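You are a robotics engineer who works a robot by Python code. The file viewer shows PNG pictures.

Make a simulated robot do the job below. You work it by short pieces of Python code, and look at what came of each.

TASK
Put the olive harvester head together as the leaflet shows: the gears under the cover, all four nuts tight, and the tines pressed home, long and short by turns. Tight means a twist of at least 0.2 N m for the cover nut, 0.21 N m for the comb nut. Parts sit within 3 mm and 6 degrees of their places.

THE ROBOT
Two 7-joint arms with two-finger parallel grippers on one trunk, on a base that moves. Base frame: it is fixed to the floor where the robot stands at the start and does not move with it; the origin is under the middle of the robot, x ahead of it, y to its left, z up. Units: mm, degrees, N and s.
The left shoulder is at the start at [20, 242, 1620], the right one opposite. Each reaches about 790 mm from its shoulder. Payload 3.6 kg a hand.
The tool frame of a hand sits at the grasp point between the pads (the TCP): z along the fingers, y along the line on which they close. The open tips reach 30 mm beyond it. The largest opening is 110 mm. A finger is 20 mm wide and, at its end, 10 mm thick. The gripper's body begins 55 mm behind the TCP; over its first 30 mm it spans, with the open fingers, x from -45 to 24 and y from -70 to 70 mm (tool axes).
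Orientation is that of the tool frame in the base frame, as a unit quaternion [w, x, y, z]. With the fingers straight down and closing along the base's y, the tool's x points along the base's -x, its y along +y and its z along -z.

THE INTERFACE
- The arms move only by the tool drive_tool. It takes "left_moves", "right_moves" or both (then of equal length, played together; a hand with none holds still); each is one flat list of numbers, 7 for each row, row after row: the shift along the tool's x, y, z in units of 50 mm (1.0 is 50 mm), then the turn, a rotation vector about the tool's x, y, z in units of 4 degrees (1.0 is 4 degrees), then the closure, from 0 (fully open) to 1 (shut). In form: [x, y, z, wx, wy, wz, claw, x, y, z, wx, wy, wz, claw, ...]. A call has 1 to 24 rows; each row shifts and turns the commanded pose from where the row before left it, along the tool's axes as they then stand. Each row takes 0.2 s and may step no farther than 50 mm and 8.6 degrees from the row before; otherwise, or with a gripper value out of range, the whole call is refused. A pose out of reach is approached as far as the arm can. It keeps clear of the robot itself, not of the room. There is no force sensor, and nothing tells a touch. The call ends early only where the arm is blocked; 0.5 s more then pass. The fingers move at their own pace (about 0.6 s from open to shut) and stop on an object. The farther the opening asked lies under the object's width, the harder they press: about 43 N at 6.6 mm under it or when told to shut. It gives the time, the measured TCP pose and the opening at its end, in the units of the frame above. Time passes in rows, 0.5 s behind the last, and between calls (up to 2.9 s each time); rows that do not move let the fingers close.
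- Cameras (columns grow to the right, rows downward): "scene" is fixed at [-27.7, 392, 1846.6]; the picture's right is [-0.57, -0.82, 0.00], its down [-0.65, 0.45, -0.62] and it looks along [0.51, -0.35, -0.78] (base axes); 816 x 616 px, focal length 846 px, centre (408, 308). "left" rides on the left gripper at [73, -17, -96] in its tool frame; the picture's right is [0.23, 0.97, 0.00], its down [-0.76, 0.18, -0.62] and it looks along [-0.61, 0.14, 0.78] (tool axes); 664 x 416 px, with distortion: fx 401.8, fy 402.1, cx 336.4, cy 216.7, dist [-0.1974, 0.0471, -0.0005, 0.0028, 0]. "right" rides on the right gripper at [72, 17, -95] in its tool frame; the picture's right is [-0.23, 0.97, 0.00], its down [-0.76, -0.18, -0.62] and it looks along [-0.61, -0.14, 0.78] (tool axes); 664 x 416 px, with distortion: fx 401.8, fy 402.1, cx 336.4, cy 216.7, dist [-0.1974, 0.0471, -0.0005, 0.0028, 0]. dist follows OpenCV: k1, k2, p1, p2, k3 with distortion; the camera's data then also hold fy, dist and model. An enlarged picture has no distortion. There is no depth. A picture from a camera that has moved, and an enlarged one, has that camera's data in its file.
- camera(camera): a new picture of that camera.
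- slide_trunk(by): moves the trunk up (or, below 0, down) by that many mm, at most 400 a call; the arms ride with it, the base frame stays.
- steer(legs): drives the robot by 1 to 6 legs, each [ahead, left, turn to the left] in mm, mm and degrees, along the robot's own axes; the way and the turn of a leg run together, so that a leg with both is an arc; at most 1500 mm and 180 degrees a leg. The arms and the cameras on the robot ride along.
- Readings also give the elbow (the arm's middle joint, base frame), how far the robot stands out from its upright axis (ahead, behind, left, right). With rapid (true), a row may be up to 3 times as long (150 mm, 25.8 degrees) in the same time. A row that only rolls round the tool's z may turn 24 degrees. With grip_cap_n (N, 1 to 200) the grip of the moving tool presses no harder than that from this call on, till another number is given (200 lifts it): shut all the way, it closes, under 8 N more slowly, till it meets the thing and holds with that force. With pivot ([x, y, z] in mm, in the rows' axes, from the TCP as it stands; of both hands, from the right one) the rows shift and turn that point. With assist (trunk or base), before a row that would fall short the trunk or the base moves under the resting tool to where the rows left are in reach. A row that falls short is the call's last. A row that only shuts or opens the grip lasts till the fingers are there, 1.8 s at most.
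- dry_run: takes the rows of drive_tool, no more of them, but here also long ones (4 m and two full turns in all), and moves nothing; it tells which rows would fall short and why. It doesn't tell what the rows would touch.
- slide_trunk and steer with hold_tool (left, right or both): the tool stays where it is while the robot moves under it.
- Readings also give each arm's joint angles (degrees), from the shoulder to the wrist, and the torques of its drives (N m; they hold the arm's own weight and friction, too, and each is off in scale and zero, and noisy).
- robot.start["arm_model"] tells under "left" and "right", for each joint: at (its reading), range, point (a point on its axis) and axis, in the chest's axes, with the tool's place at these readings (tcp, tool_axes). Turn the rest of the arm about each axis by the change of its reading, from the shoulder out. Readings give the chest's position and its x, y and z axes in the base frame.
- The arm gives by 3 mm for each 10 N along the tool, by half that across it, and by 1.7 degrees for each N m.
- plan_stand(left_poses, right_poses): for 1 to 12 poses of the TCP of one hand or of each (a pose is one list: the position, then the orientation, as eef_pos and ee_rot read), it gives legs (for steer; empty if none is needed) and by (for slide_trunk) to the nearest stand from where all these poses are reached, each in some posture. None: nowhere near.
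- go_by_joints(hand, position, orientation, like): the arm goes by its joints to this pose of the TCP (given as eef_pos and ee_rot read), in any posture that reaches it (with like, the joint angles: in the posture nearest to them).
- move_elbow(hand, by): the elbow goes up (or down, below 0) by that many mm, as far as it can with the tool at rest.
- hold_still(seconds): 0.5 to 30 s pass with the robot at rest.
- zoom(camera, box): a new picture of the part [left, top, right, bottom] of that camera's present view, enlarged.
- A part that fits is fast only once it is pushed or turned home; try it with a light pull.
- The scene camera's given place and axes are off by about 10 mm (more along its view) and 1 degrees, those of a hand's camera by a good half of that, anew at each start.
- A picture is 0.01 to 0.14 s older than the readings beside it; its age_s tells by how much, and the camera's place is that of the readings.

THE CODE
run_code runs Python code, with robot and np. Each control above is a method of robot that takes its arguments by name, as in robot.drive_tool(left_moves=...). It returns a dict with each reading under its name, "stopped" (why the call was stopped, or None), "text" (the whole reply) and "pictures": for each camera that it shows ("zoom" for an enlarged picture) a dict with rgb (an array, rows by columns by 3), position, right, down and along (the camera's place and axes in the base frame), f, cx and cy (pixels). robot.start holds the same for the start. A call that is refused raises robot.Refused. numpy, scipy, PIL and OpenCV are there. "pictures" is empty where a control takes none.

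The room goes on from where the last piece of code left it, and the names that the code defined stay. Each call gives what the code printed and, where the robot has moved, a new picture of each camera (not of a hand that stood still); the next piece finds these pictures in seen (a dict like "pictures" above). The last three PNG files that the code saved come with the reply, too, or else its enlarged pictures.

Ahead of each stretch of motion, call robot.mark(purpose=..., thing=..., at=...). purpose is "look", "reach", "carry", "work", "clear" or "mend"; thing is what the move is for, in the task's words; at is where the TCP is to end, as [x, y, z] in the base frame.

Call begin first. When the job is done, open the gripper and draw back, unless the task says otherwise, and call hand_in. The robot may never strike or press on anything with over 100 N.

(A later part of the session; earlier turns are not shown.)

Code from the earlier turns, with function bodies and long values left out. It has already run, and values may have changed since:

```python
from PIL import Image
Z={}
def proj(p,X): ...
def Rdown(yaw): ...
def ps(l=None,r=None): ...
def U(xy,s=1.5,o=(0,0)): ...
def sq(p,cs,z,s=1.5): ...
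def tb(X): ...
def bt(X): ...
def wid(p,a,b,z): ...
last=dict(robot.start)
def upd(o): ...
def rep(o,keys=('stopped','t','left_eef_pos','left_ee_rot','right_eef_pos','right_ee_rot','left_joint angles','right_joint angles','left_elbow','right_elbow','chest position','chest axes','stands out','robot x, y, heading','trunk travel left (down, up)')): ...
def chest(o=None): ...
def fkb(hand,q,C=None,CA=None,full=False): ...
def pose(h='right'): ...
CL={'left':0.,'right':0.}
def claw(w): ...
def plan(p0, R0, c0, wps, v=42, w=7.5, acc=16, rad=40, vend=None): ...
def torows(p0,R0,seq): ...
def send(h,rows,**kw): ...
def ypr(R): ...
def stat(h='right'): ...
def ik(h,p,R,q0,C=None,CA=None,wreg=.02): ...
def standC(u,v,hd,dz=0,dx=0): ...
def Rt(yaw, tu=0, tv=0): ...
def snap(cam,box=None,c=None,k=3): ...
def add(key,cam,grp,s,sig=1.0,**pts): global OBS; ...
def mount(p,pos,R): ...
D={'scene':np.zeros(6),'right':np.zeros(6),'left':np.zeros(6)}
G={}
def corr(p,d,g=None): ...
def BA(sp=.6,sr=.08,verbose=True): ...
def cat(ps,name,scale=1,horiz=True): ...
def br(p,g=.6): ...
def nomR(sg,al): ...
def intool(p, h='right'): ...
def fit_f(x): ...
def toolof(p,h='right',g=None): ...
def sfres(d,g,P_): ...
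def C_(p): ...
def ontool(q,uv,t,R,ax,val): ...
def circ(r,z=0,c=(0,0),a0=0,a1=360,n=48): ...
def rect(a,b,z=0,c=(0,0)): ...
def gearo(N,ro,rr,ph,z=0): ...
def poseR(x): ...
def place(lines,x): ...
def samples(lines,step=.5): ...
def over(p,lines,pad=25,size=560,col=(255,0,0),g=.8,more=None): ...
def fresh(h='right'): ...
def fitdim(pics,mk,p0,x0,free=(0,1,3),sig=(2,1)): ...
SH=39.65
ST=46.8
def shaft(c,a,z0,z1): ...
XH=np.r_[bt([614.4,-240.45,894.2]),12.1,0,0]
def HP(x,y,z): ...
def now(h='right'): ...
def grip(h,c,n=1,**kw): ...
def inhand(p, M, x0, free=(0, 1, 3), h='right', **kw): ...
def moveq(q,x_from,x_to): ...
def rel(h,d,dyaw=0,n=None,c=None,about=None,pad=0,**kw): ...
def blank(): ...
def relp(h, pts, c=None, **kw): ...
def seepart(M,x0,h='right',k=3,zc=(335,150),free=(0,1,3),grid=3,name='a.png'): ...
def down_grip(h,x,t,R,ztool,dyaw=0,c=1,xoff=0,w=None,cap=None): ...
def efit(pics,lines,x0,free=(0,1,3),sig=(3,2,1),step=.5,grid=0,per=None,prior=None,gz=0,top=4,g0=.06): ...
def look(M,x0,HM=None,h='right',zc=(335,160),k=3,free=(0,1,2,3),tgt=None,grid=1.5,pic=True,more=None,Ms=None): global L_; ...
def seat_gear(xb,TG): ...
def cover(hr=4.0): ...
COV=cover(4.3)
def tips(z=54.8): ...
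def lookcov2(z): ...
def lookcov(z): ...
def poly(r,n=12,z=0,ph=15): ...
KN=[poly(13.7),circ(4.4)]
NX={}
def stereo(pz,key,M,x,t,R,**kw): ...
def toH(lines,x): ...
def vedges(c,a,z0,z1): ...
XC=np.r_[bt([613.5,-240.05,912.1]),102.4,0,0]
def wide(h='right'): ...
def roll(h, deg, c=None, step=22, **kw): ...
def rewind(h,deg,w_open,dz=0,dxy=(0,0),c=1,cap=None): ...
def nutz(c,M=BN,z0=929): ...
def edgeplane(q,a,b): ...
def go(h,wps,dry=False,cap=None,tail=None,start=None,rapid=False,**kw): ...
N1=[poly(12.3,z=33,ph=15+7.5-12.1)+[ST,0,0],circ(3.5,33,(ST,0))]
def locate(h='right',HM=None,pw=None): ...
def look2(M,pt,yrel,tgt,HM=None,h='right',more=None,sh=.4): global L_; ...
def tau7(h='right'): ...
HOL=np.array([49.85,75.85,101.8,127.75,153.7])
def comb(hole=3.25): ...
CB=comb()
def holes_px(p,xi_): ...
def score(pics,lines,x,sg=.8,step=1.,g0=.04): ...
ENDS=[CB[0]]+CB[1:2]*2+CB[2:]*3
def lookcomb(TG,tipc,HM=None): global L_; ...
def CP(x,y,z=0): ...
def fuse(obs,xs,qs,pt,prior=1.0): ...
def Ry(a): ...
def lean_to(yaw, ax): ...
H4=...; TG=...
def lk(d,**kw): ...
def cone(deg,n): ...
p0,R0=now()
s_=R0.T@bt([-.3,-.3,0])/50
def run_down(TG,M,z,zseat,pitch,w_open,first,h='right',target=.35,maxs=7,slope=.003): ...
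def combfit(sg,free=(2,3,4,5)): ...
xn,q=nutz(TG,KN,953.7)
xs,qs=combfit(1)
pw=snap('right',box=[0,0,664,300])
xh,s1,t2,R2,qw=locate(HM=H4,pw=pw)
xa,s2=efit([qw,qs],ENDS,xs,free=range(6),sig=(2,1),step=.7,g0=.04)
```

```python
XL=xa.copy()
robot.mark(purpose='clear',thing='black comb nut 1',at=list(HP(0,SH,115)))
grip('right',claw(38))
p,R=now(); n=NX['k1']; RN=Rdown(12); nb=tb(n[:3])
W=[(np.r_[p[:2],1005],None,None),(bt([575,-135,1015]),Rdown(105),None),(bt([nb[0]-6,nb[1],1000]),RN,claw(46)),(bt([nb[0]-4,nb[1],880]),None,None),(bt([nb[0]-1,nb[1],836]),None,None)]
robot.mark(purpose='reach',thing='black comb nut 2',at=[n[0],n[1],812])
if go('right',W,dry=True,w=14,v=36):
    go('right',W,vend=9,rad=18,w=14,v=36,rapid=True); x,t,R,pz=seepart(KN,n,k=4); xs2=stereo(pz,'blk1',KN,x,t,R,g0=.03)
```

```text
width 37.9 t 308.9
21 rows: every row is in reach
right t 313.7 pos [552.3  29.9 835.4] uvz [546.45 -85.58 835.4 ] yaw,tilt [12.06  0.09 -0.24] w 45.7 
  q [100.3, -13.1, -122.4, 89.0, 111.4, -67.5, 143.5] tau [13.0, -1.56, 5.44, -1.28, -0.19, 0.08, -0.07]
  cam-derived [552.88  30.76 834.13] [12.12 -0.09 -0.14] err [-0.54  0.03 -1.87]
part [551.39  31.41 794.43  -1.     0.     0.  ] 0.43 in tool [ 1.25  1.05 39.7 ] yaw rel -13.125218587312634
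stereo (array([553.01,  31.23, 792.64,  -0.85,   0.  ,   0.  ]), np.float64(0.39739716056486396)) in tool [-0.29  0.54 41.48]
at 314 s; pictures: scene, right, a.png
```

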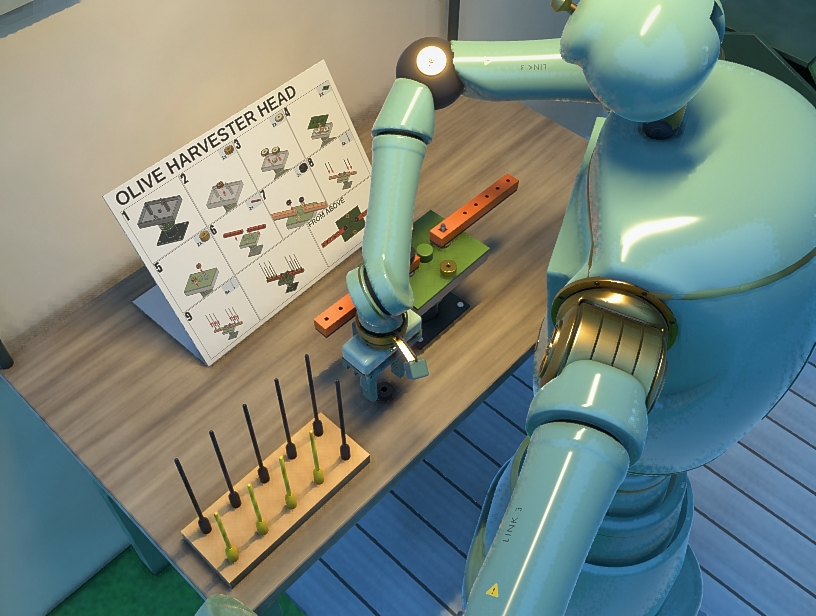

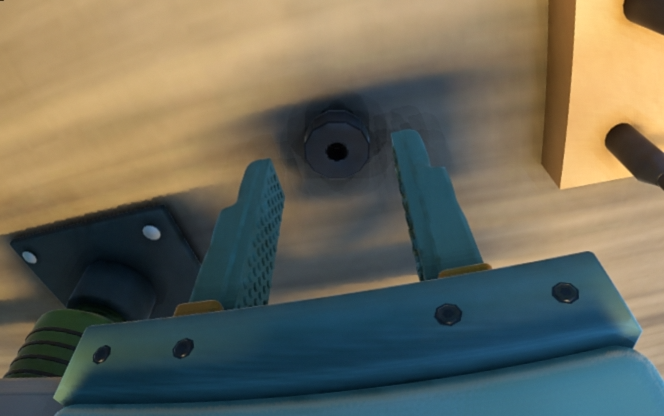

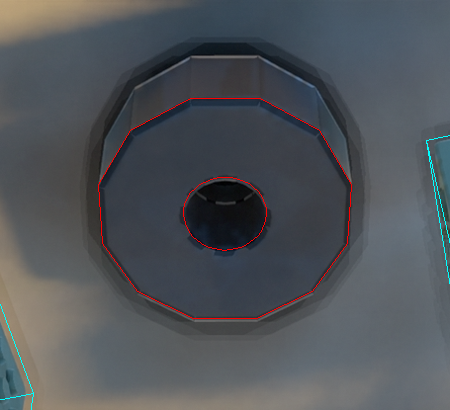

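```python
xm=(x+xs2)/2; w=down_grip('right',xm,t,R,18.8,0,w=42)
pz=snap('right',c=(335,178),k=4); xi,sc_,q=max((inhand(pz,KN,[0,0,-18.8,a],grid=1.5,step=.3,g0=.03) for a in (-10,0,10)),key=lambda r:r[1]); print(xi,sc_); over(q,place(KN,xi),size=300,pad=90,g=.6).save('b.png')
PTN=np.array([-xi[0],xi[1],-xi[2]]); Rg=Rdown(165); tgt=HP(0,-SH,55+6+15.3)-Rg@PTN; p,R0=now()
W=[(p+bt([-5,0,60]),None,None),(p+bt([-6,-3,190]),None,None),(bt([585,-185,1022]),Rdown(90),None),(tgt+[0,0,28],Rg,None),(tgt,None,None)]
robot.mark(purpose='carry',thing='black comb nut 2',at=list(HP(0,-SH,78)))
if 22<w<29 and go('right',W,dry=True,w=13,v=36):
    go('right',W,vend=7,rad=20,w=13,v=36,rapid=True); TG=np.r_[HP(0,-SH,44+15.3),0]; p,R=now(); TPL=place([circ(3.05,54.8,(0,-SH))],XH)
    H5=toH([COV[0]],XC)*2+N1*2+[poly(12.3,z=32.7,ph=15+25.1-12.1)+[-ST,0,0],circ(3.5,32.7,(-ST,0))]*2+toH(CB[:1]+CB[2:],XL)
    xb=look(KN,np.r_[p+R@PTN,165+xi[3],0,0],HM=H5,k=4,zc=(335,170),tgt=TG,grid=2.5,more=TPL)
```

```text
right t 315.6 pos [552.1  33.7 813.6] uvz [547.04 -81.82 813.6 ] yaw,tilt [12.06  0.33 -0.15] w 23.8 
  q [95.1, -13.0, -122.0, 86.0, 107.3, -69.2, 143.9] tau [13.75, -2.1, 5.46, -0.57, -0.12, 0.03, -0.03]
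[ -0.3   -0.1  -18.8   10.42   0.     0.  ] 0.5043636646026246
20 rows: every row is in reach
right t 320.5 pos [ 659.4 -148.7  989.5] uvz [ 614.07 -282.55  989.5 ] yaw,tilt [164.83  -0.36   0.01] w 23.8 
  q [88.3, 34.9, -81.1, 133.0, 127.5, -120.7, 9.9] tau [11.86, -1.1, 5.69, -0.1, -0.18, -0.05, -0.07]
  cam-derived [ 659.97 -146.95  988.85] [164.95  -0.25   0.  ] err [ 1.   -0.7  -0.45]
house shift [ 0.39  0.76 -0.07 -0.09] 0.41 tool [ 614.52 -281.61  988.92] 
 part [ 614.33 -281.35  969.46] [178.54   0.     0.  ] 0.47 0.38 in tool [-0.21 -0.18 19.46]
 to target (uvz) [  0.14   1.25 -15.96] yaw -178.54001453928754
at 320 s; pictures: scene, right, b.png, a.png
```

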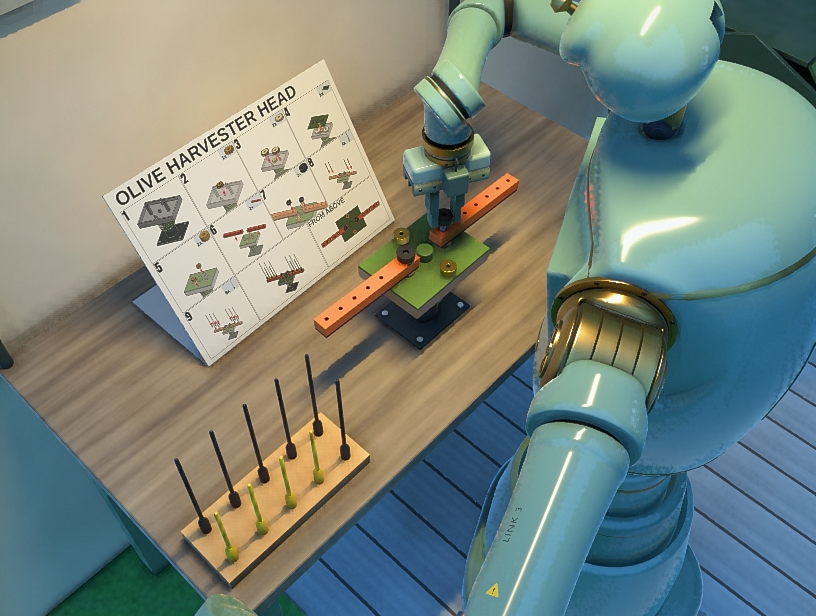

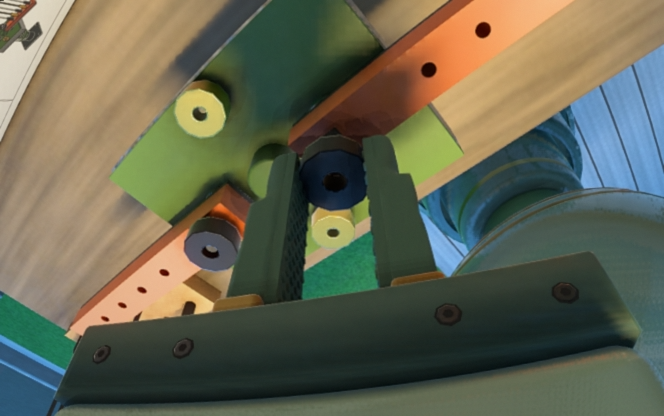

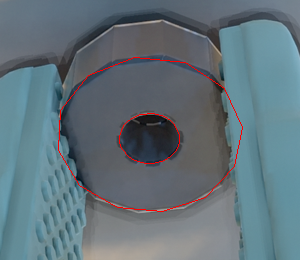

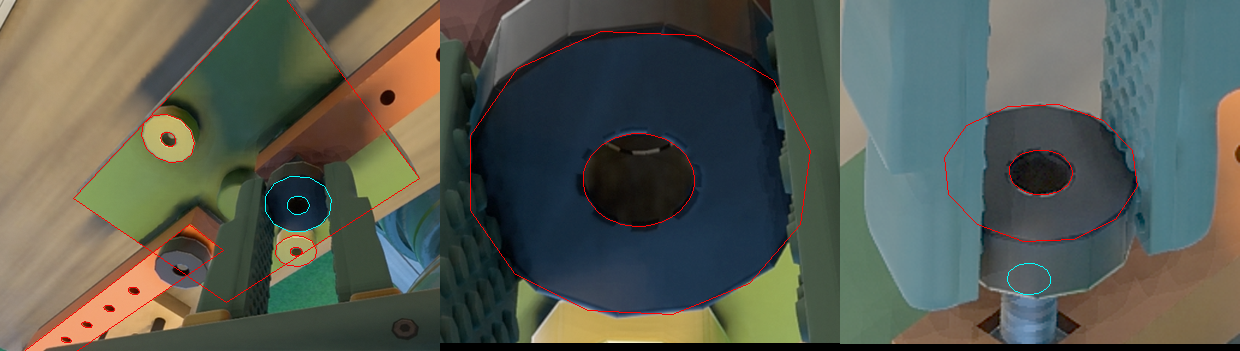

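```python
import inspect
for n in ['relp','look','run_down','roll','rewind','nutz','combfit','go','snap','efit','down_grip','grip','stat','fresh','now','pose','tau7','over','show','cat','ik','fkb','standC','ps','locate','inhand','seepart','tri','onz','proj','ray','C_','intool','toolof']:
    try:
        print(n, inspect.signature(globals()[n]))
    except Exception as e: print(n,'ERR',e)
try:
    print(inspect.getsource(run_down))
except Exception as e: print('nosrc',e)
stat('right')
print(TG, xb, CL)
```

```text
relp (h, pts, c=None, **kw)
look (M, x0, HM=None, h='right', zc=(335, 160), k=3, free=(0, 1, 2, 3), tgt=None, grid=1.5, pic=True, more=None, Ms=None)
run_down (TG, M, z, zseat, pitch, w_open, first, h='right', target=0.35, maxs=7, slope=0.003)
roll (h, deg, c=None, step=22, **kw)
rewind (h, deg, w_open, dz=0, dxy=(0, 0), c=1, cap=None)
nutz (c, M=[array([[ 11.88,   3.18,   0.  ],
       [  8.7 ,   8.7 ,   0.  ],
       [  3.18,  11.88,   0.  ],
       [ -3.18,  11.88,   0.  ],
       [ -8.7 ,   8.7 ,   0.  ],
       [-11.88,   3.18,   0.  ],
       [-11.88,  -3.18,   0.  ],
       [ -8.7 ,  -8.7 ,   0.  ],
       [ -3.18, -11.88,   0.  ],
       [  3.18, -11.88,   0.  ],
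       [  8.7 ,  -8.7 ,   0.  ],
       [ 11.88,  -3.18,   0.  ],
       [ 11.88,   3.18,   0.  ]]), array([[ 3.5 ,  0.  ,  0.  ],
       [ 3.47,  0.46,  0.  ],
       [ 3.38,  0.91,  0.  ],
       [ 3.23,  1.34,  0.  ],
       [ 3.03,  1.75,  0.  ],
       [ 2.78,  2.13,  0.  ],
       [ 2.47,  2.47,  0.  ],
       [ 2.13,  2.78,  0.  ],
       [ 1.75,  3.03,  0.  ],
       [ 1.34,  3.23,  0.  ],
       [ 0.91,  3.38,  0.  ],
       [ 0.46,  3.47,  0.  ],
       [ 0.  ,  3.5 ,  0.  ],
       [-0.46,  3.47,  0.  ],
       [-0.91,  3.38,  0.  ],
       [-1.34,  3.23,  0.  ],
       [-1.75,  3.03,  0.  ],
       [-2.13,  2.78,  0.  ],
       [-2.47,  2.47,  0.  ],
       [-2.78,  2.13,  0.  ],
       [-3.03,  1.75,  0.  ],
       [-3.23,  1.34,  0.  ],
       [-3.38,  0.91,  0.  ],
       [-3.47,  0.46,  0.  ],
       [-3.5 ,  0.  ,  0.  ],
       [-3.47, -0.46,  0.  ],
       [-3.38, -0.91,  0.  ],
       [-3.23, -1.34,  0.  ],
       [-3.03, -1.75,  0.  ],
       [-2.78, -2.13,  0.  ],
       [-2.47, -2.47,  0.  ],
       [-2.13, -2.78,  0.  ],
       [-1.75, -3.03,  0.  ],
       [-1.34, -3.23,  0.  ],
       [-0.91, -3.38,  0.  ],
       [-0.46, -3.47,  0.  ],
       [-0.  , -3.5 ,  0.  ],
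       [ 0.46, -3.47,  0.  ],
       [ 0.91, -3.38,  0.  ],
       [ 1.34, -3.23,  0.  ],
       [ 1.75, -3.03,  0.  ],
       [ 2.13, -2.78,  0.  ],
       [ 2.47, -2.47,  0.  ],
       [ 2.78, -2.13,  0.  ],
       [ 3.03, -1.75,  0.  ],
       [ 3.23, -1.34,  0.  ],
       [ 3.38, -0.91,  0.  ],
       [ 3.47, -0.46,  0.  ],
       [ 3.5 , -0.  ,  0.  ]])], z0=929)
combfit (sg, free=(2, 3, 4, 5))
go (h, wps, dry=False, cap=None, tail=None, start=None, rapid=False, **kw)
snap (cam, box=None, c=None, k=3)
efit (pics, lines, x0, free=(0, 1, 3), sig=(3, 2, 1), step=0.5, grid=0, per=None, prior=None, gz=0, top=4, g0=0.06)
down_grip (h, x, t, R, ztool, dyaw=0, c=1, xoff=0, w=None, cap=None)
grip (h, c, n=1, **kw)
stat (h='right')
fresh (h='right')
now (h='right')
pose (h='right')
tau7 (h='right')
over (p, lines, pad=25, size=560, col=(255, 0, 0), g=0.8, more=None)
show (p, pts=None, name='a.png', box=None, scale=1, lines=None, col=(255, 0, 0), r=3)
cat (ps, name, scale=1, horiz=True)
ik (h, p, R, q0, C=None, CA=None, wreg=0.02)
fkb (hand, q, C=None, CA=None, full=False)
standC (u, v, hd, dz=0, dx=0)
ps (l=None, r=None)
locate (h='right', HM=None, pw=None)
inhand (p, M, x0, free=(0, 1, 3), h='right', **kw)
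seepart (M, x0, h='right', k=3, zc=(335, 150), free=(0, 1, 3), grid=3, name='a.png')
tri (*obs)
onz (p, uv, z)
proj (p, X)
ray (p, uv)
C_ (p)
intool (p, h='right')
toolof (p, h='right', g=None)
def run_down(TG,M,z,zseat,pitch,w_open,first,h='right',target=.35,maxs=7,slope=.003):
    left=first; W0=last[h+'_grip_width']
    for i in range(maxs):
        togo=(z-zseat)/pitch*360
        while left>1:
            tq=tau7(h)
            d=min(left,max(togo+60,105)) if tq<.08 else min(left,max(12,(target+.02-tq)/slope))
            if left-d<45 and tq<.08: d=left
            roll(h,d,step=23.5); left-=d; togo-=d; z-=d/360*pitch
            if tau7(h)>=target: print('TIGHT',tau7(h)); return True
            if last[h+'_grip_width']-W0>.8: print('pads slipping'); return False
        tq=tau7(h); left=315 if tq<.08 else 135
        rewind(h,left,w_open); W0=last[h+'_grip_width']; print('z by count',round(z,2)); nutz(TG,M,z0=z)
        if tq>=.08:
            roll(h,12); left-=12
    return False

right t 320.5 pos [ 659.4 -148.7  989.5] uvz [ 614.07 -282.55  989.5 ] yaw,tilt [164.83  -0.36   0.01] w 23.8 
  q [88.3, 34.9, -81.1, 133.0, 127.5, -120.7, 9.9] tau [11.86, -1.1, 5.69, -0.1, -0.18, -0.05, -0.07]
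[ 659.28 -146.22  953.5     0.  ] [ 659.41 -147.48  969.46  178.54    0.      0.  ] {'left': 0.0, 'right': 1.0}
at 320 s; pictures: none, as the robot has not moved
```

```python
robot.mark(purpose='carry',thing='black nut',at=[float(TG[0]),float(TG[1]),977.0])
p0=fresh('right')[0].copy() if isinstance(fresh('right'),tuple) else None
e=(TG[:2]-xb[:2])*.8
relp('right',[(*e*.6,-1),(*e,-2),(*e,-3)])
stat('right')
d=np.r_[e,-3]
r=look(KN,xb+np.r_[d,0,0,0],HM=H5,k=4,zc=(335,170),tgt=TG,grid=1.5,more=TPL)
print(r if not isinstance(r,tuple) else [type(x) for x in r])
```

```text
moved [-0.3   1.54 -3.29] asked [ 0.11  1.   -3.  ] tau [12.22, -1.13, 5.77, 0.32, -0.17, -0.01, -0.04] w 23.8
right t 321.3 pos [ 658.  -146.6  985.5] uvz [ 613.14 -280.2   985.5 ] yaw,tilt [164.83  -0.36   0.01] w 23.8 
  q [87.8, 34.7, -81.3, 132.7, 126.8, -120.7, 9.8] tau [12.22, -1.13, 5.77, 0.32, -0.17, -0.01, -0.04]
house shift [ 0.66 -0.03  0.26 -0.11] 0.41 tool [ 614.76 -280.05  986.  ] 
 part [ 614.5  -279.7   966.36] [176.65   0.     0.  ] 0.46 0.37 in tool [-0.33 -0.26 19.64]
 to target (uvz) [ -0.03  -0.4  -12.86] yaw -176.6480340381555
[ 659.22 -145.83  966.36  176.65    0.      0.  ]
at 321 s; pictures: scene, right, a.png
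```

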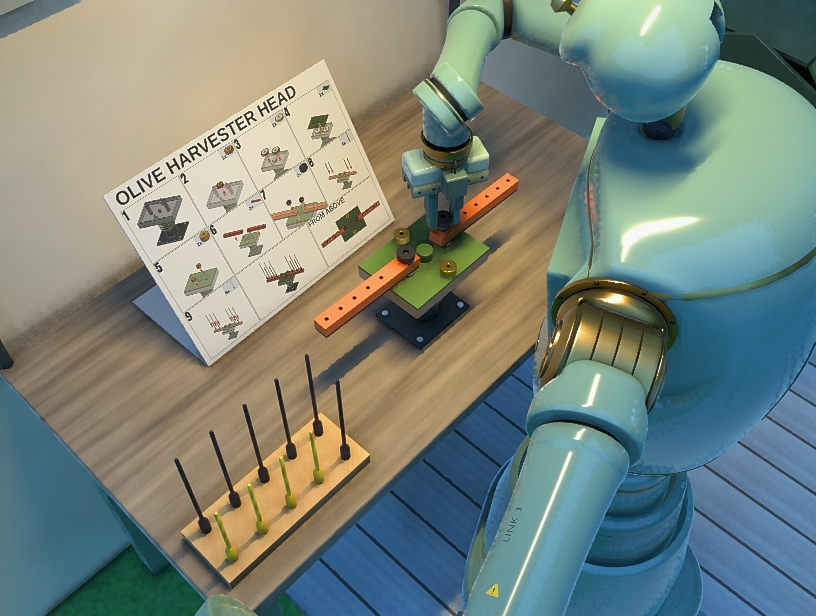

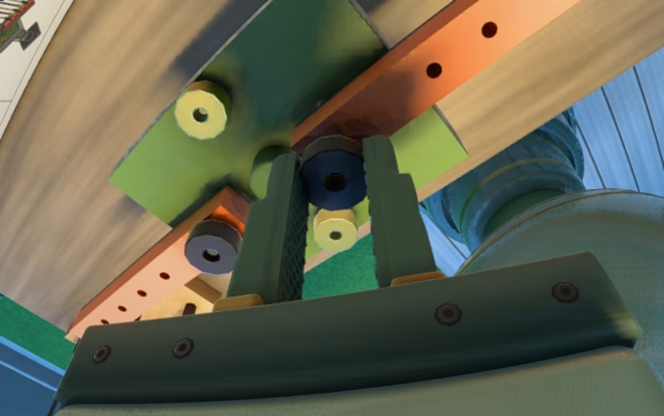

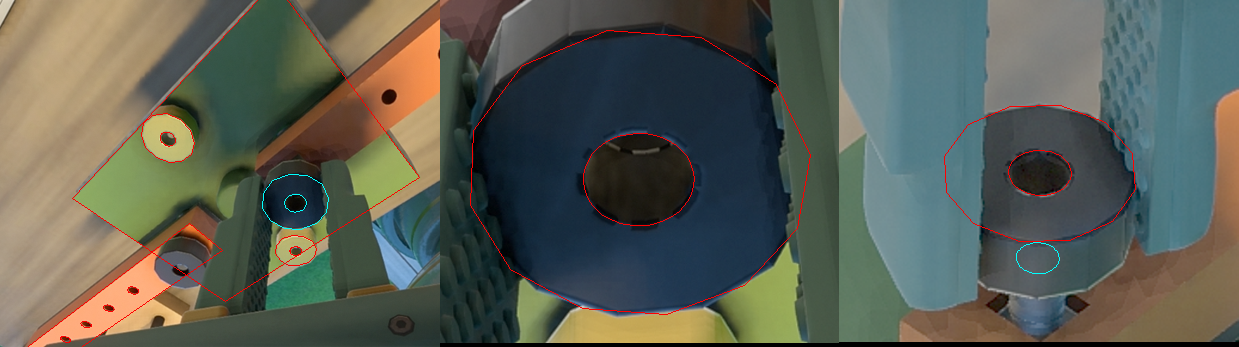

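```python
xb=r.copy()
e=(TG[:2]-xb[:2])*.6
relp('right',[(*e,-3),(*e,-6.5),(*e,-9),(*e,-10.5)])
stat('right')
r=look(KN,np.r_[TG[:2],958.1,xb[3:]],HM=H5,k=4,zc=(335,170),tgt=TG,grid=1.5,more=TPL)
print(r)
```

```text
moved [ 0.79  0.12 -8.31] asked [ -0.02  -0.24 -10.5 ] tau [10.39, 0.18, 4.17, -0.14, -0.5, -0.39, -0.08] w 23.8
right t 322.4 pos [ 659.  -146.   977.7] uvz [ 614.24 -279.82  977.7 ] yaw,tilt [164.94  -0.43   0.15] w 23.8 
  q [86.3, 34.9, -81.6, 132.7, 124.9, -120.3, 9.2] tau [10.39, 0.18, 4.17, -0.14, -0.5, -0.39, -0.08]
house shift [ 1.2   0.46  0.18 -0.11] 0.39 tool [ 614.6  -280.55  977.26] 
 part [ 614.49 -280.4   958.11] [178.32   0.     0.  ] 0.46 0.37 in tool [-0.05 -0.09 19.15]
 to target (uvz) [-0.02  0.3  -4.61] yaw -178.31814293951217
[ 659.36 -146.51  958.11  178.32    0.      0.  ]
at 322 s; pictures: scene, right, a.png
```

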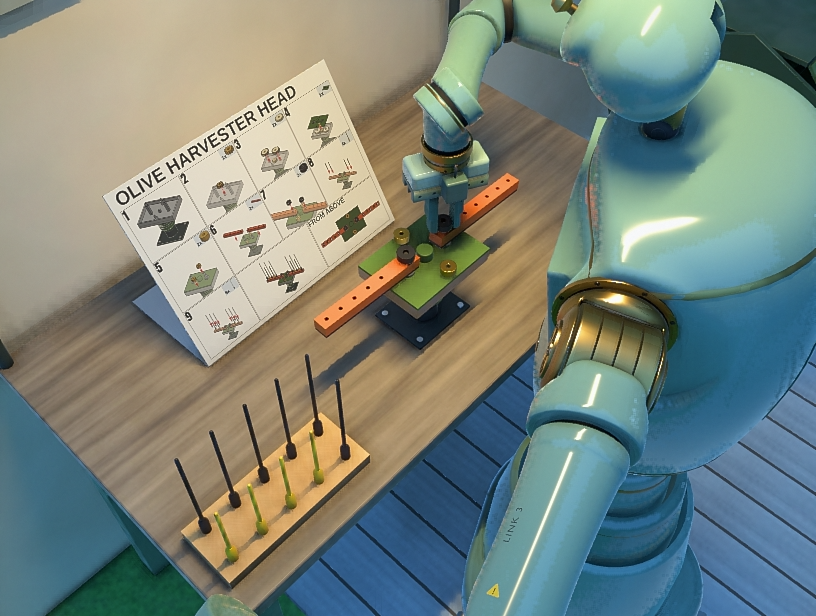

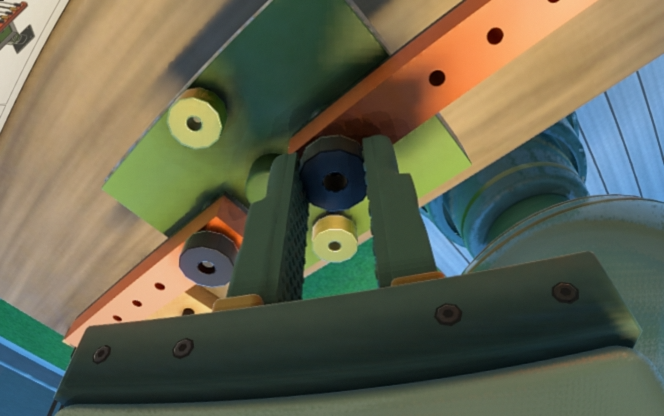

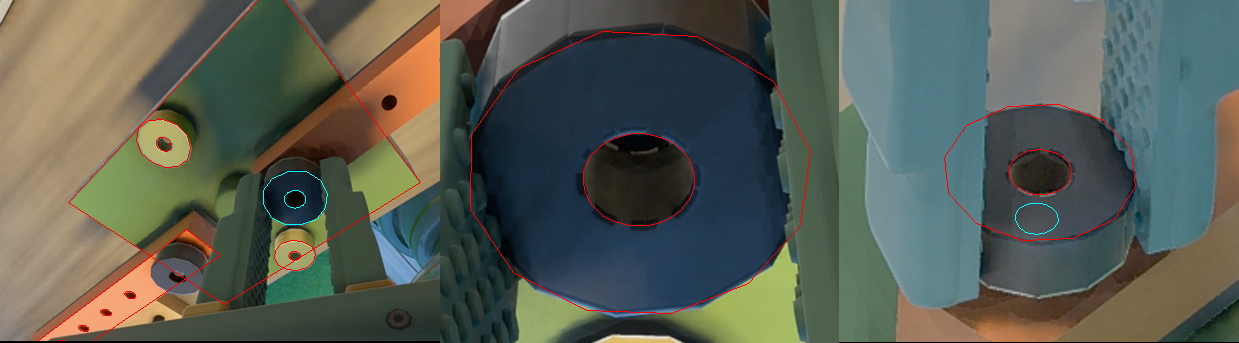

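```python
robot.mark(purpose='work',thing='black nut',at=[float(TG[0]),float(TG[1]),973.0])
roll('right',150,step=23.5); stat('right')
rewind('right',315,38); nutz(TG,KN,z0=957.6)
roll('right',315,step=23.5); stat('right')
xn,q=nutz(TG,KN,z0=956.5)
cat([over(q,place(KN,xn),pad=80,size=500,g=.5)],'a.png')
```

```text
rolled 150 lag -0.17 yaw 14.7 q7 148.2 tau [11.76, -1.0, 4.57, -0.65, -0.32, 0.05, 0.02] w 23.9
right t 324.3 pos [ 658.2 -146.4  976.9] uvz [ 613.38 -280.05  976.9 ] yaw,tilt [14.7   0.01  0.11] w 23.9 
  q [105.9, 34.2, -102.6, 132.5, 117.8, -95.3, 148.2] tau [11.76, -1.0, 4.57, -0.65, -0.32, 0.05, 0.02]
rewound: q7 -144.3 w 23.9 pos [ 613.75 -280.29  974.5 ] tau [11.6, -0.84, 5.36, 1.08, -0.08, 0.0, -0.02]
nut top z 957.94 phase 9.4 0.55
rolled 315 lag -0.16 yaw 14.7 q7 142.3 tau [14.93, 0.15, 6.29, -1.83, -0.45, -0.5, 0.04] w 23.9
right t 331.8 pos [ 657.7 -147.4  972.9] uvz [ 612.68 -280.92  972.9 ] yaw,tilt [14.82  0.01  0.11] w 23.9 
  q [116.9, 30.9, -114.6, 132.4, 115.6, -81.0, 142.3] tau [14.93, 0.15, 6.29, -1.83, -0.45, -0.5, 0.04]
nut top z 957.05 phase 20.1 0.31
at 332 s; pictures: scene, right, a.png
```

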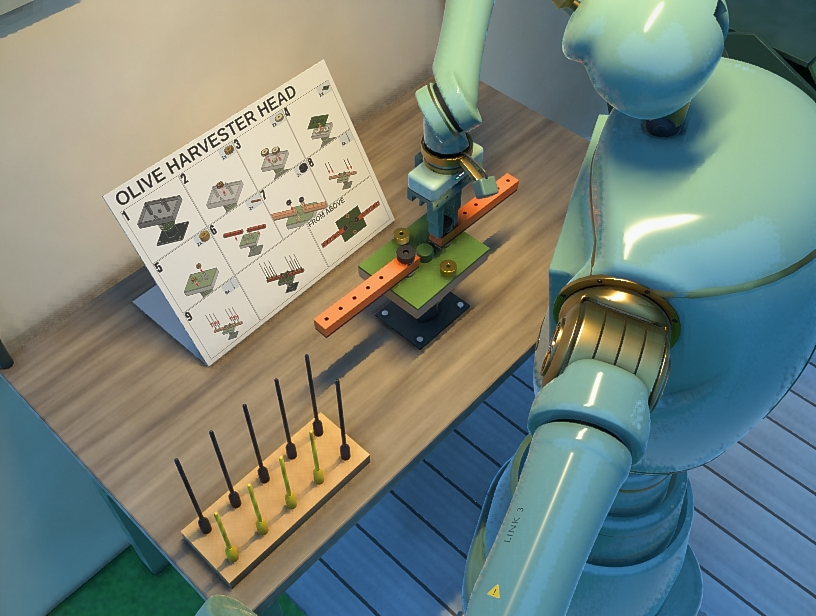

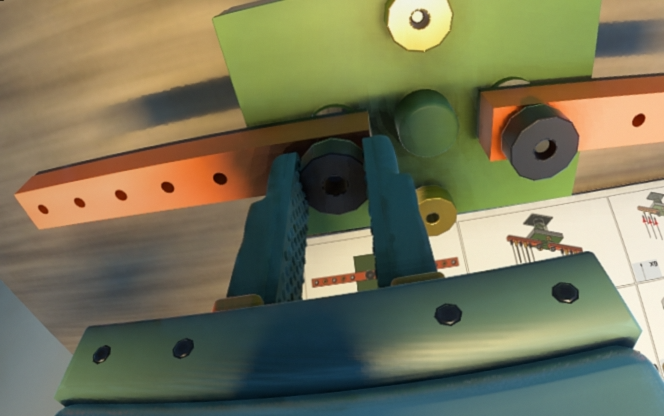

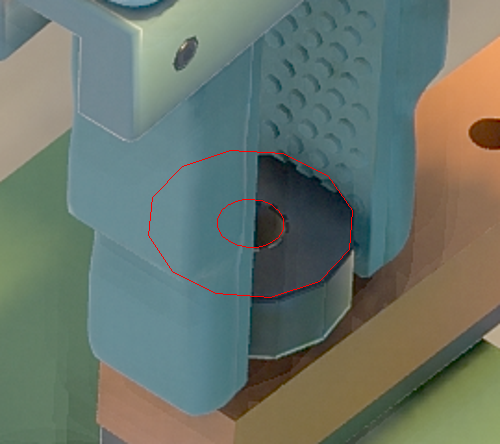

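```python
rewind('right',315,38); nutz(TG,KN,z0=956.6)
z=fresh('right')[0][2]; print('z',z, now('right')[0][2])
roll('right',315,step=23.5); stat('right')
blank()
```

```text
rewound: q7 -145.6 w 23.9 pos [ 614.26 -281.3   974.83] tau [11.39, -0.47, 5.13, 1.37, 0.02, 0.07, -0.02]
nut top z 956.87 phase 23.3 0.56
z 974.8508935241092 974.8254467620545
rolled 315 lag -0.37 yaw 14.8 q7 142.3 tau [14.85, -0.41, 6.77, -1.49, -0.49, -0.2, 0.01] w 23.9
right t 339.5 pos [ 660.  -146.3  974.3] uvz [ 615.16 -280.32  974.3 ] yaw,tilt [14.59  0.01  0.11] w 23.9 
  q [117.3, 30.8, -114.8, 132.5, 115.5, -80.6, 142.3] tau [14.85, -0.41, 6.77, -1.49, -0.49, -0.2, 0.01]
at 339 s; pictures: scene, a.png
```

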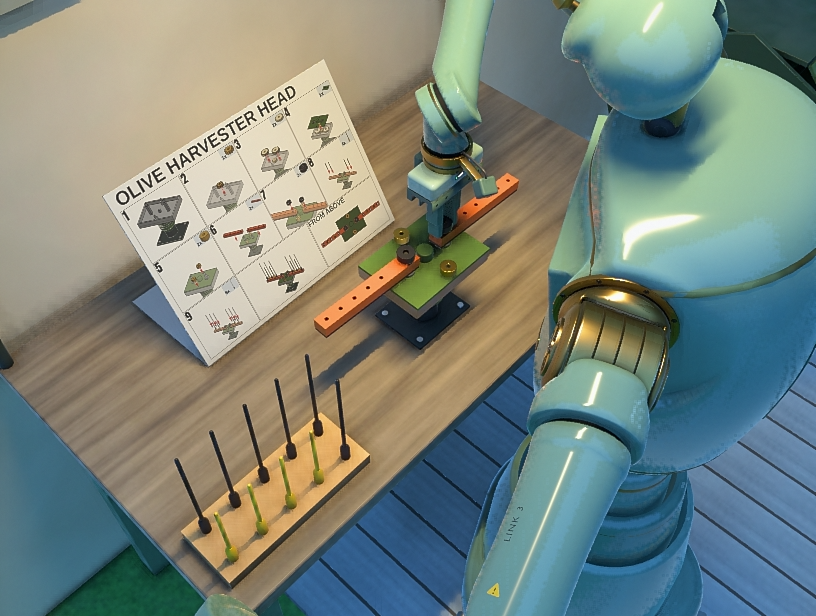

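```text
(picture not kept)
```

```python
rewind('right',315,38,dz=-1.5); xn,q=nutz(TG,KN,z0=955.8)
ok=run_down(TG,KN,float(xn[2]),953.9,1.25,38,315); print(ok); stat('right')
xr,qs=combfit(-1)
cat([over(qs,place(ENDS,xr),pad=60,size=700,g=.7)],'a.png')
```

```text
rewound: q7 -146.9 w 23.9 pos [ 614.14 -280.54  972.43] tau [11.95, -0.48, 5.89, 1.04, -0.56, -0.16, -0.04]
nut top z 955.76 phase 5.9 0.57
rolled 315 lag -0.2 yaw 14.9 q7 141.4 tau [15.26, -0.72, 5.89, -2.52, -0.7, -0.68, -0.03] w 23.9
rewound: q7 -144.8 w 23.9 pos [ 614.5  -280.38  974.39] tau [12.75, -0.69, 5.24, 0.64, -0.12, -0.02, 0.03]
z by count 954.67
nut top z 954.64 phase 21.4 0.57
rolled 315 lag -0.57 yaw 14.7 q7 141.8 tau [13.48, -1.02, 4.86, -1.33, 0.02, -0.42, 0.05] w 23.9
rewound: q7 -144.8 w 23.9 pos [ 613.73 -280.92  973.61] tau [12.1, -1.45, 5.34, 0.22, -0.34, -0.16, -0.05]
z by count 953.57
nut top z 953.57 phase 8.2 0.56
rolled 105 lag 0.45 yaw 225.6 q7 -53.5 tau [12.56, -0.98, 5.81, -0.54, -0.33, 0.19, 0.36] w 23.9
TIGHT 0.36
True
right t 360.1 pos [ 658.6 -147.6  973.3] uvz [ 613.52 -281.31  973.3 ] yaw,tilt [-134.57    0.07    0.25] w 23.9 
  q [92.5, 35.3, -86.5, 133.6, 123.7, -114.2, -53.5] tau [12.56, -0.98, 5.81, -0.54, -0.33, 0.19, 0.36]
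comb [ 614.47 -280.1   938.41] 281.72523767497887 tilt [0.24 0.15 0.  ] 0.6312734404304541
at 360 s; pictures: scene, right, a.png
```

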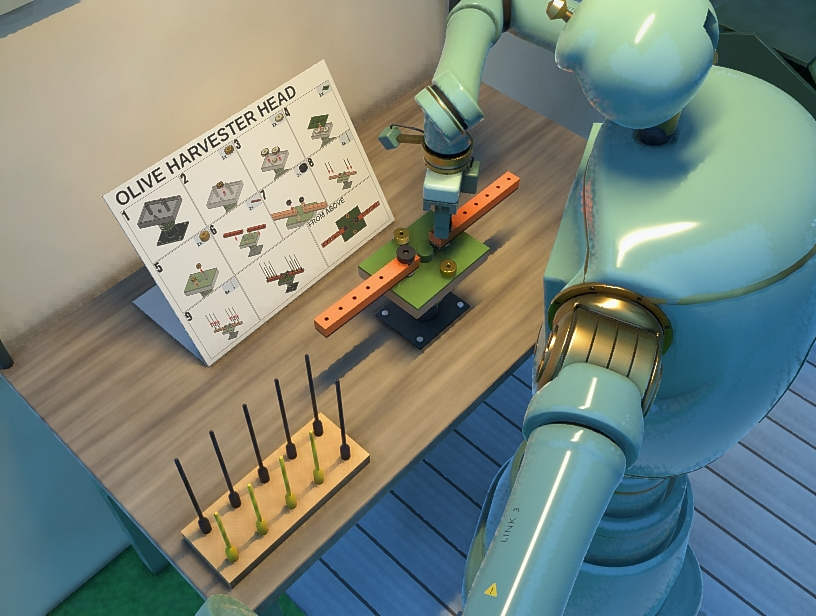

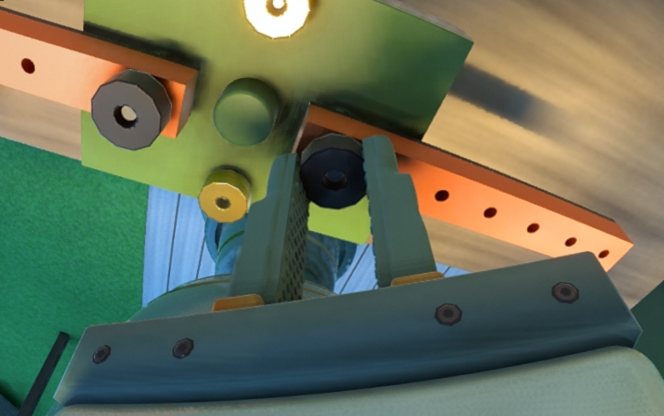

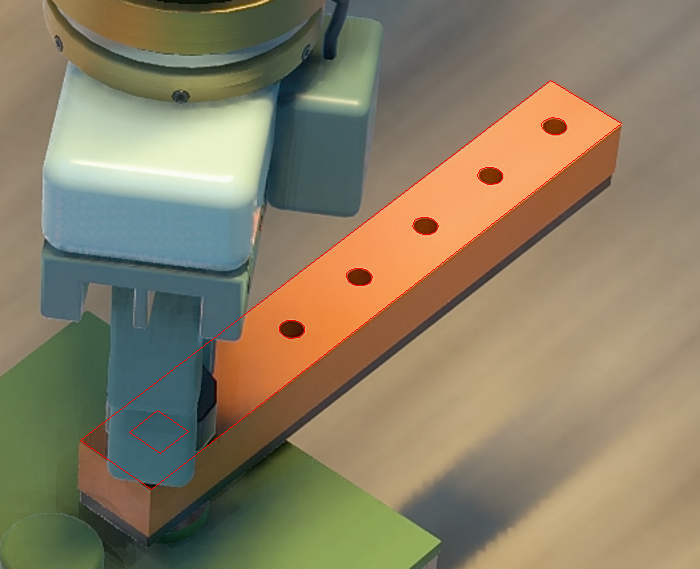

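```python
roll('right',13); 
XR,qs=combfit(-1); XL2,qs2=combfit(1); print(XL,XL2)
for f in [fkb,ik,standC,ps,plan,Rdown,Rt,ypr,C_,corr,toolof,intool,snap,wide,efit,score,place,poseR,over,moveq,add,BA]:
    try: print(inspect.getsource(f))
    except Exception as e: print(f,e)
print(D, G)
print({k:v for k,v in last.items() if k not in('pictures','text')})
for h in ('left',): 
    for j in robot.start['arm_model'][h]['joints'] if isinstance(robot.start['arm_model'][h],dict) and 'joints' in robot.start['arm_model'][h] else []: print(j)
blank()
```

```text
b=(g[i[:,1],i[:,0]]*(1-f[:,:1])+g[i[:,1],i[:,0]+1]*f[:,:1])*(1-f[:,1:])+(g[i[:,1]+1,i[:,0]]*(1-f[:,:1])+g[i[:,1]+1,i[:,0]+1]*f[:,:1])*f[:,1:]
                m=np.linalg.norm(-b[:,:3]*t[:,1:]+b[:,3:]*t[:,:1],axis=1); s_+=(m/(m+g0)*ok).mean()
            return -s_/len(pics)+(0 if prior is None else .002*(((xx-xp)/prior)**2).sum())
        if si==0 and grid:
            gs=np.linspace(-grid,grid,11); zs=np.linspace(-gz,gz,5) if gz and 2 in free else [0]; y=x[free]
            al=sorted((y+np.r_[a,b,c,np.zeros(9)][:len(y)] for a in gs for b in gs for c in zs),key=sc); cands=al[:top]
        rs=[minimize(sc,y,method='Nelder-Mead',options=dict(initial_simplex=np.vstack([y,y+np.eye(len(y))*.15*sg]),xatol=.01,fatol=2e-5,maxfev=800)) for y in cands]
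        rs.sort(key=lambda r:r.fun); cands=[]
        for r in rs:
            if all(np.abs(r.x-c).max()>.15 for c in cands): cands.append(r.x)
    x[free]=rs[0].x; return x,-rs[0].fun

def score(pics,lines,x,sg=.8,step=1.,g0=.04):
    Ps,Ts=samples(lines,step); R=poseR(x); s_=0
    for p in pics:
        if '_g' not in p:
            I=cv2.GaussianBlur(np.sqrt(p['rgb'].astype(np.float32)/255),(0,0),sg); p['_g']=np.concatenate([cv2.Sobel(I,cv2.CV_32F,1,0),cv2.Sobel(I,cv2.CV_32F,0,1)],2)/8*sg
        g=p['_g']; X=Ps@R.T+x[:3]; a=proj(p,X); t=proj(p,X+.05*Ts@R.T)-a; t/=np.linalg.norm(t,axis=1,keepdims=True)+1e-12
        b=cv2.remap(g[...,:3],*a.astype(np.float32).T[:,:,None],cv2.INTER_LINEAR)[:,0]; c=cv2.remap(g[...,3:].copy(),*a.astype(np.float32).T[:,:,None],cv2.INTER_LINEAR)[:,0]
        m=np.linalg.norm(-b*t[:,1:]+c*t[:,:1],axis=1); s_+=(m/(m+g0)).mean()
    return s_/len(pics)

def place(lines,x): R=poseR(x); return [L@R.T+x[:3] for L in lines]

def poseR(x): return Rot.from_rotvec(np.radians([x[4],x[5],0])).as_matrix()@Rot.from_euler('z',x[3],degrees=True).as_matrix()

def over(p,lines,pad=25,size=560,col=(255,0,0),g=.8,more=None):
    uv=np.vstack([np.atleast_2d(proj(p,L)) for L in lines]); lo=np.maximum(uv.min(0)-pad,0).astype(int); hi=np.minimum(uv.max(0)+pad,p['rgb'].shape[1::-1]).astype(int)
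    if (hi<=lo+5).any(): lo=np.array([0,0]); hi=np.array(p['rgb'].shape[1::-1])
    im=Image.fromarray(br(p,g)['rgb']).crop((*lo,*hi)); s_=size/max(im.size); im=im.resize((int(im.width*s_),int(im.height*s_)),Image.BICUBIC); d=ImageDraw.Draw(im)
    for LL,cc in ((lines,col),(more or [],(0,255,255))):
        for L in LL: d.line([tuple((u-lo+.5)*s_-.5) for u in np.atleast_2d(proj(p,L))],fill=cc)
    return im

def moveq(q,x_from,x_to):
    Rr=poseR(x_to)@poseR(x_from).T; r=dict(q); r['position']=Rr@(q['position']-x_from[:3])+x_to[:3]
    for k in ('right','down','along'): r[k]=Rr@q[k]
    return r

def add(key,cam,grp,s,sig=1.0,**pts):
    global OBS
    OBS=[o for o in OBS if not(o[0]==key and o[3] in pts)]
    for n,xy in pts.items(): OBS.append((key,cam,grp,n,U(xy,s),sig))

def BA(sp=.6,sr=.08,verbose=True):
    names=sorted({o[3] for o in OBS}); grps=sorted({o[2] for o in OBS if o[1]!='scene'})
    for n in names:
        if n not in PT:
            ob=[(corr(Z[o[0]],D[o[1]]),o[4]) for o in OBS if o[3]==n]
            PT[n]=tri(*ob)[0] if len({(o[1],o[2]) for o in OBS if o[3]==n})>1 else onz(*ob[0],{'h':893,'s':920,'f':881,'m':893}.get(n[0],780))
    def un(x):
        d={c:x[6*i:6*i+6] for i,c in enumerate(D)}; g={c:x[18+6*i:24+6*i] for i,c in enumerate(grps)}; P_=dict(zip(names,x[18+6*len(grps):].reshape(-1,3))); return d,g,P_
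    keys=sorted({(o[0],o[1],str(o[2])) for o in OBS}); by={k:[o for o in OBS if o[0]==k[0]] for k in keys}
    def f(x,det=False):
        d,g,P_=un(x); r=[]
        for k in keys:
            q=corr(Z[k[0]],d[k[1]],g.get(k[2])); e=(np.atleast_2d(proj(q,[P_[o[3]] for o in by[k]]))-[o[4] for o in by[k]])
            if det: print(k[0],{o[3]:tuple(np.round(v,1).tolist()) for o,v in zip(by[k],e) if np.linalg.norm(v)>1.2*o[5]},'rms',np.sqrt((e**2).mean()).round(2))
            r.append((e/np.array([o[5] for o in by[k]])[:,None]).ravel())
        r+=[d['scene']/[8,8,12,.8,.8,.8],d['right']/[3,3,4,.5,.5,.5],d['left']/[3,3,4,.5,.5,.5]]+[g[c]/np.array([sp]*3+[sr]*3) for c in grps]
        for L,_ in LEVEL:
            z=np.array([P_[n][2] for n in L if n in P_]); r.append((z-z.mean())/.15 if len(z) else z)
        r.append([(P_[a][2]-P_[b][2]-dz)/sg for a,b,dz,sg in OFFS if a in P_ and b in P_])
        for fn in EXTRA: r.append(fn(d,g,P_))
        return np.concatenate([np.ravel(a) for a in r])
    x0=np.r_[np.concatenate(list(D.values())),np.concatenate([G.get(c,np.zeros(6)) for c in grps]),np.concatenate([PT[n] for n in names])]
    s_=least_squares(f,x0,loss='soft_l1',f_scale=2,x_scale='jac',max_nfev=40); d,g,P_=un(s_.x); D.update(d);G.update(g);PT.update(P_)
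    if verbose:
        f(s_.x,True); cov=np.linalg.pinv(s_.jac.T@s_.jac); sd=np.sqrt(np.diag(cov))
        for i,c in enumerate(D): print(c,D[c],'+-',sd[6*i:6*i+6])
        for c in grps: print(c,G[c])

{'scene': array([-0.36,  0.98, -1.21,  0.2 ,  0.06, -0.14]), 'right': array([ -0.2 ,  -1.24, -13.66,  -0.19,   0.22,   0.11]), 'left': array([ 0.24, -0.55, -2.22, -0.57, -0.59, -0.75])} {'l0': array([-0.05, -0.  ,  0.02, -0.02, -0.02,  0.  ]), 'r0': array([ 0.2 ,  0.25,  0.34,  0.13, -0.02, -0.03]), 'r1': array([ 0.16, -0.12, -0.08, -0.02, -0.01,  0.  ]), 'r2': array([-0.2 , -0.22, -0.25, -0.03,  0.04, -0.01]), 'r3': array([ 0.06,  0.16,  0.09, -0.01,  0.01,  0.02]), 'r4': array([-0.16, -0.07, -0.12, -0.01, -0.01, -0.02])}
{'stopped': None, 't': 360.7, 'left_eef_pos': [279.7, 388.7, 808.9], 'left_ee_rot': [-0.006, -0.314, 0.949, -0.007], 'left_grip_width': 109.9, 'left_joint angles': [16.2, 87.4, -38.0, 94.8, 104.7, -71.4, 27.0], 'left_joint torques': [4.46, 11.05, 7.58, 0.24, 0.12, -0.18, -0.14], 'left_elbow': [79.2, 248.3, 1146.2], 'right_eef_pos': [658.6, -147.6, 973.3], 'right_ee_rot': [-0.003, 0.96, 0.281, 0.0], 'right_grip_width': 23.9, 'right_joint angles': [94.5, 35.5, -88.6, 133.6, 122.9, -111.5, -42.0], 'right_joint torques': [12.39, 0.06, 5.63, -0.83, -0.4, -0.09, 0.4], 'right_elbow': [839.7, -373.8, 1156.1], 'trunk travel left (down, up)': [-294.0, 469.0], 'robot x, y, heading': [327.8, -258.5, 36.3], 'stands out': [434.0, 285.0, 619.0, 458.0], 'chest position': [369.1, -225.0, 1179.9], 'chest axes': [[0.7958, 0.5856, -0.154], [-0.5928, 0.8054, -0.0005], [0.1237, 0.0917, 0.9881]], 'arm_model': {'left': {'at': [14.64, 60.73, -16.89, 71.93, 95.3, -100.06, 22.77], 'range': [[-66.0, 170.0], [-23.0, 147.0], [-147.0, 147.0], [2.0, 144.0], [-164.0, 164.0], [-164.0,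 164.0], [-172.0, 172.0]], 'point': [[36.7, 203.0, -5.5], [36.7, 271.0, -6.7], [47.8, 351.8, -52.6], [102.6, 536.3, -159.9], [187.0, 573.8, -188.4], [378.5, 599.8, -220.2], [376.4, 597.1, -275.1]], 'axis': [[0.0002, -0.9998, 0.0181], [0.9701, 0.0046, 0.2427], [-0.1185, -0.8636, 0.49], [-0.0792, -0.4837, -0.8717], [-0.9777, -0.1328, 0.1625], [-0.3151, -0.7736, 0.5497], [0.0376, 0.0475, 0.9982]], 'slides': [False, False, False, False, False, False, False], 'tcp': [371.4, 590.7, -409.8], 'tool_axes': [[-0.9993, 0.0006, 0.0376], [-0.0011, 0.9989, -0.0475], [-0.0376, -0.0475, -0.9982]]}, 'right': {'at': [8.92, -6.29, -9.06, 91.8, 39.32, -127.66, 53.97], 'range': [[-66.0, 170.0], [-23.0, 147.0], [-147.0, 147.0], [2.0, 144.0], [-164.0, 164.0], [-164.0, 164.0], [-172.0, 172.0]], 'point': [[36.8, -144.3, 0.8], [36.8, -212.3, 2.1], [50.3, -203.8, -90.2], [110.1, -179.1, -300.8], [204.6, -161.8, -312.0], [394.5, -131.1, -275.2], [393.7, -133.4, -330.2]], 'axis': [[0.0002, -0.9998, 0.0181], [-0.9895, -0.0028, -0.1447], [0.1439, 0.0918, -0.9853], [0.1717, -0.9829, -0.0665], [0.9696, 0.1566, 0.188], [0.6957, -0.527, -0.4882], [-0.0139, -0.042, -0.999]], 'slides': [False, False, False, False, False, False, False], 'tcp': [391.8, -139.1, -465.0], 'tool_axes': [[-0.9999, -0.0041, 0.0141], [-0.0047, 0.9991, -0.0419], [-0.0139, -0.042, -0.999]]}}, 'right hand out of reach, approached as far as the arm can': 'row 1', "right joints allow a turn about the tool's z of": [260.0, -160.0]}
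at 361 s; pictures: scene, right, a.png
```

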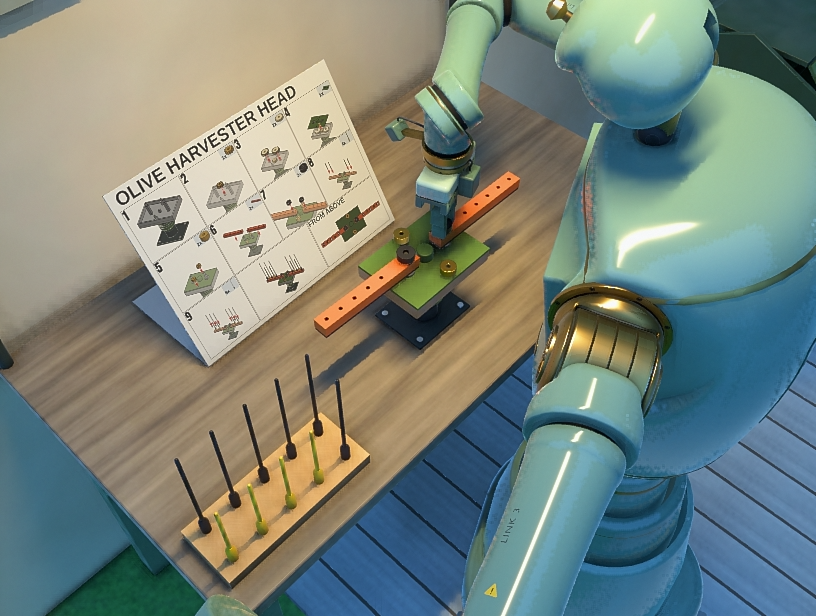

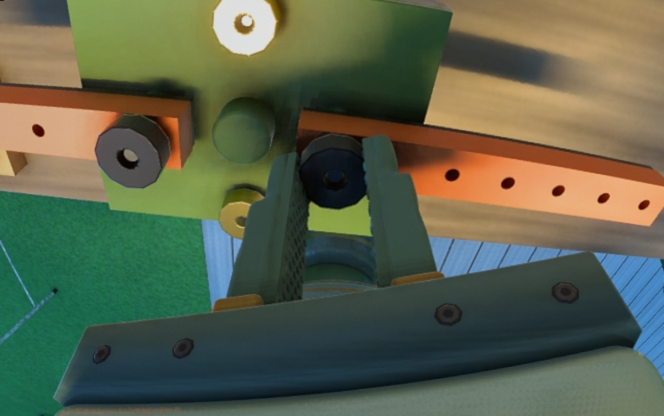

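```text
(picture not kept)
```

```python
Z['rackA']=snap('scene',box=[160,340,390,600]); 
Z['leaf8']=snap('scene',box=[300,120,400,260]); Z['leaf9']=snap('scene',box=[190,240,320,350])
Image.fromarray(Z['rackA']['rgb']).save('a.png'); Image.fromarray(Z['leaf8']['rgb']).save('b.png'); Image.fromarray(Z['leaf9']['rgb']).save('c.png')
print(Z['rackA']['rgb'].shape,Z['rackA']['f'])
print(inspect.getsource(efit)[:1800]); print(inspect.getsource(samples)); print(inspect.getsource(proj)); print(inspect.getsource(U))
```

```text
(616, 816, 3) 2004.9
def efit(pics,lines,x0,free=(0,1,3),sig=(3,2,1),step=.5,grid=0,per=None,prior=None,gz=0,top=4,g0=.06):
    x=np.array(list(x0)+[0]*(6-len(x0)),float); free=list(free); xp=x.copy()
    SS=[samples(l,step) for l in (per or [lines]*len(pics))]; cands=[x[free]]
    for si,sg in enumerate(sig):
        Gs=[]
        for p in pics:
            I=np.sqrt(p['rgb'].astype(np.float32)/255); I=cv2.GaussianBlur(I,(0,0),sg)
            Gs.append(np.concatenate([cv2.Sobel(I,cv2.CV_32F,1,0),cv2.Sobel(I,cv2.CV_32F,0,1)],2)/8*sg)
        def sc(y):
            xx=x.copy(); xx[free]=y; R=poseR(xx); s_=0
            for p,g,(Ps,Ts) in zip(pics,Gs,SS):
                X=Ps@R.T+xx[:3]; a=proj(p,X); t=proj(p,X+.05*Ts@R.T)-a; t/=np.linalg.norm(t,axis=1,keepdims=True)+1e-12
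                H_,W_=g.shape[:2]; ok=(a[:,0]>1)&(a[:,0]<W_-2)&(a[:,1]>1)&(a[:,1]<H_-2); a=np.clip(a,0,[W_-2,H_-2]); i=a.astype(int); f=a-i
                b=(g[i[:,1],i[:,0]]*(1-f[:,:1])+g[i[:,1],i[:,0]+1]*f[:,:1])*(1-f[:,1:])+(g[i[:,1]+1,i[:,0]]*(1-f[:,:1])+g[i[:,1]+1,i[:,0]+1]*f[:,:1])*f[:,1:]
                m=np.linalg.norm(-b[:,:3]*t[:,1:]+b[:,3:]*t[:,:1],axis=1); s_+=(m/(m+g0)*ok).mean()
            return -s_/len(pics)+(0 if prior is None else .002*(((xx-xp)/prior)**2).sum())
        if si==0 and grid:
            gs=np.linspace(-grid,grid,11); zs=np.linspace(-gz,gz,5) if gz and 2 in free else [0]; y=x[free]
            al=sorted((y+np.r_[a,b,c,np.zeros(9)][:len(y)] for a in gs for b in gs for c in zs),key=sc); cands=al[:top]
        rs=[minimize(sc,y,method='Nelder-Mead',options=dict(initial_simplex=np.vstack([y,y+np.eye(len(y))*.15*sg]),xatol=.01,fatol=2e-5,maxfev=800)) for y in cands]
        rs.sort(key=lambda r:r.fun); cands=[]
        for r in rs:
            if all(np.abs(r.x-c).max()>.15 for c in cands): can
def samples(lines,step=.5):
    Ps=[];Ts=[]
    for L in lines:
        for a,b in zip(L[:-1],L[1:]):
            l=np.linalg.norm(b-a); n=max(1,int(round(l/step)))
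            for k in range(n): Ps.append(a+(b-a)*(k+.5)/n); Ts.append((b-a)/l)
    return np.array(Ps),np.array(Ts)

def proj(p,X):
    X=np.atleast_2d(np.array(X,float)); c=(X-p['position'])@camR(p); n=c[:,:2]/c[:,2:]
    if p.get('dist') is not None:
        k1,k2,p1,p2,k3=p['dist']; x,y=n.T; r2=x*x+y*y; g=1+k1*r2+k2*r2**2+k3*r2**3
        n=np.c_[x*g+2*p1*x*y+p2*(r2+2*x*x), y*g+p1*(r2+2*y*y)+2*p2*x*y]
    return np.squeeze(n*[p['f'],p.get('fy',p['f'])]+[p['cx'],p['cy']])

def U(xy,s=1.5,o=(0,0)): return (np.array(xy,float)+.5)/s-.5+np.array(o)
at 361 s; pictures: a.png, b.png, c.png
```

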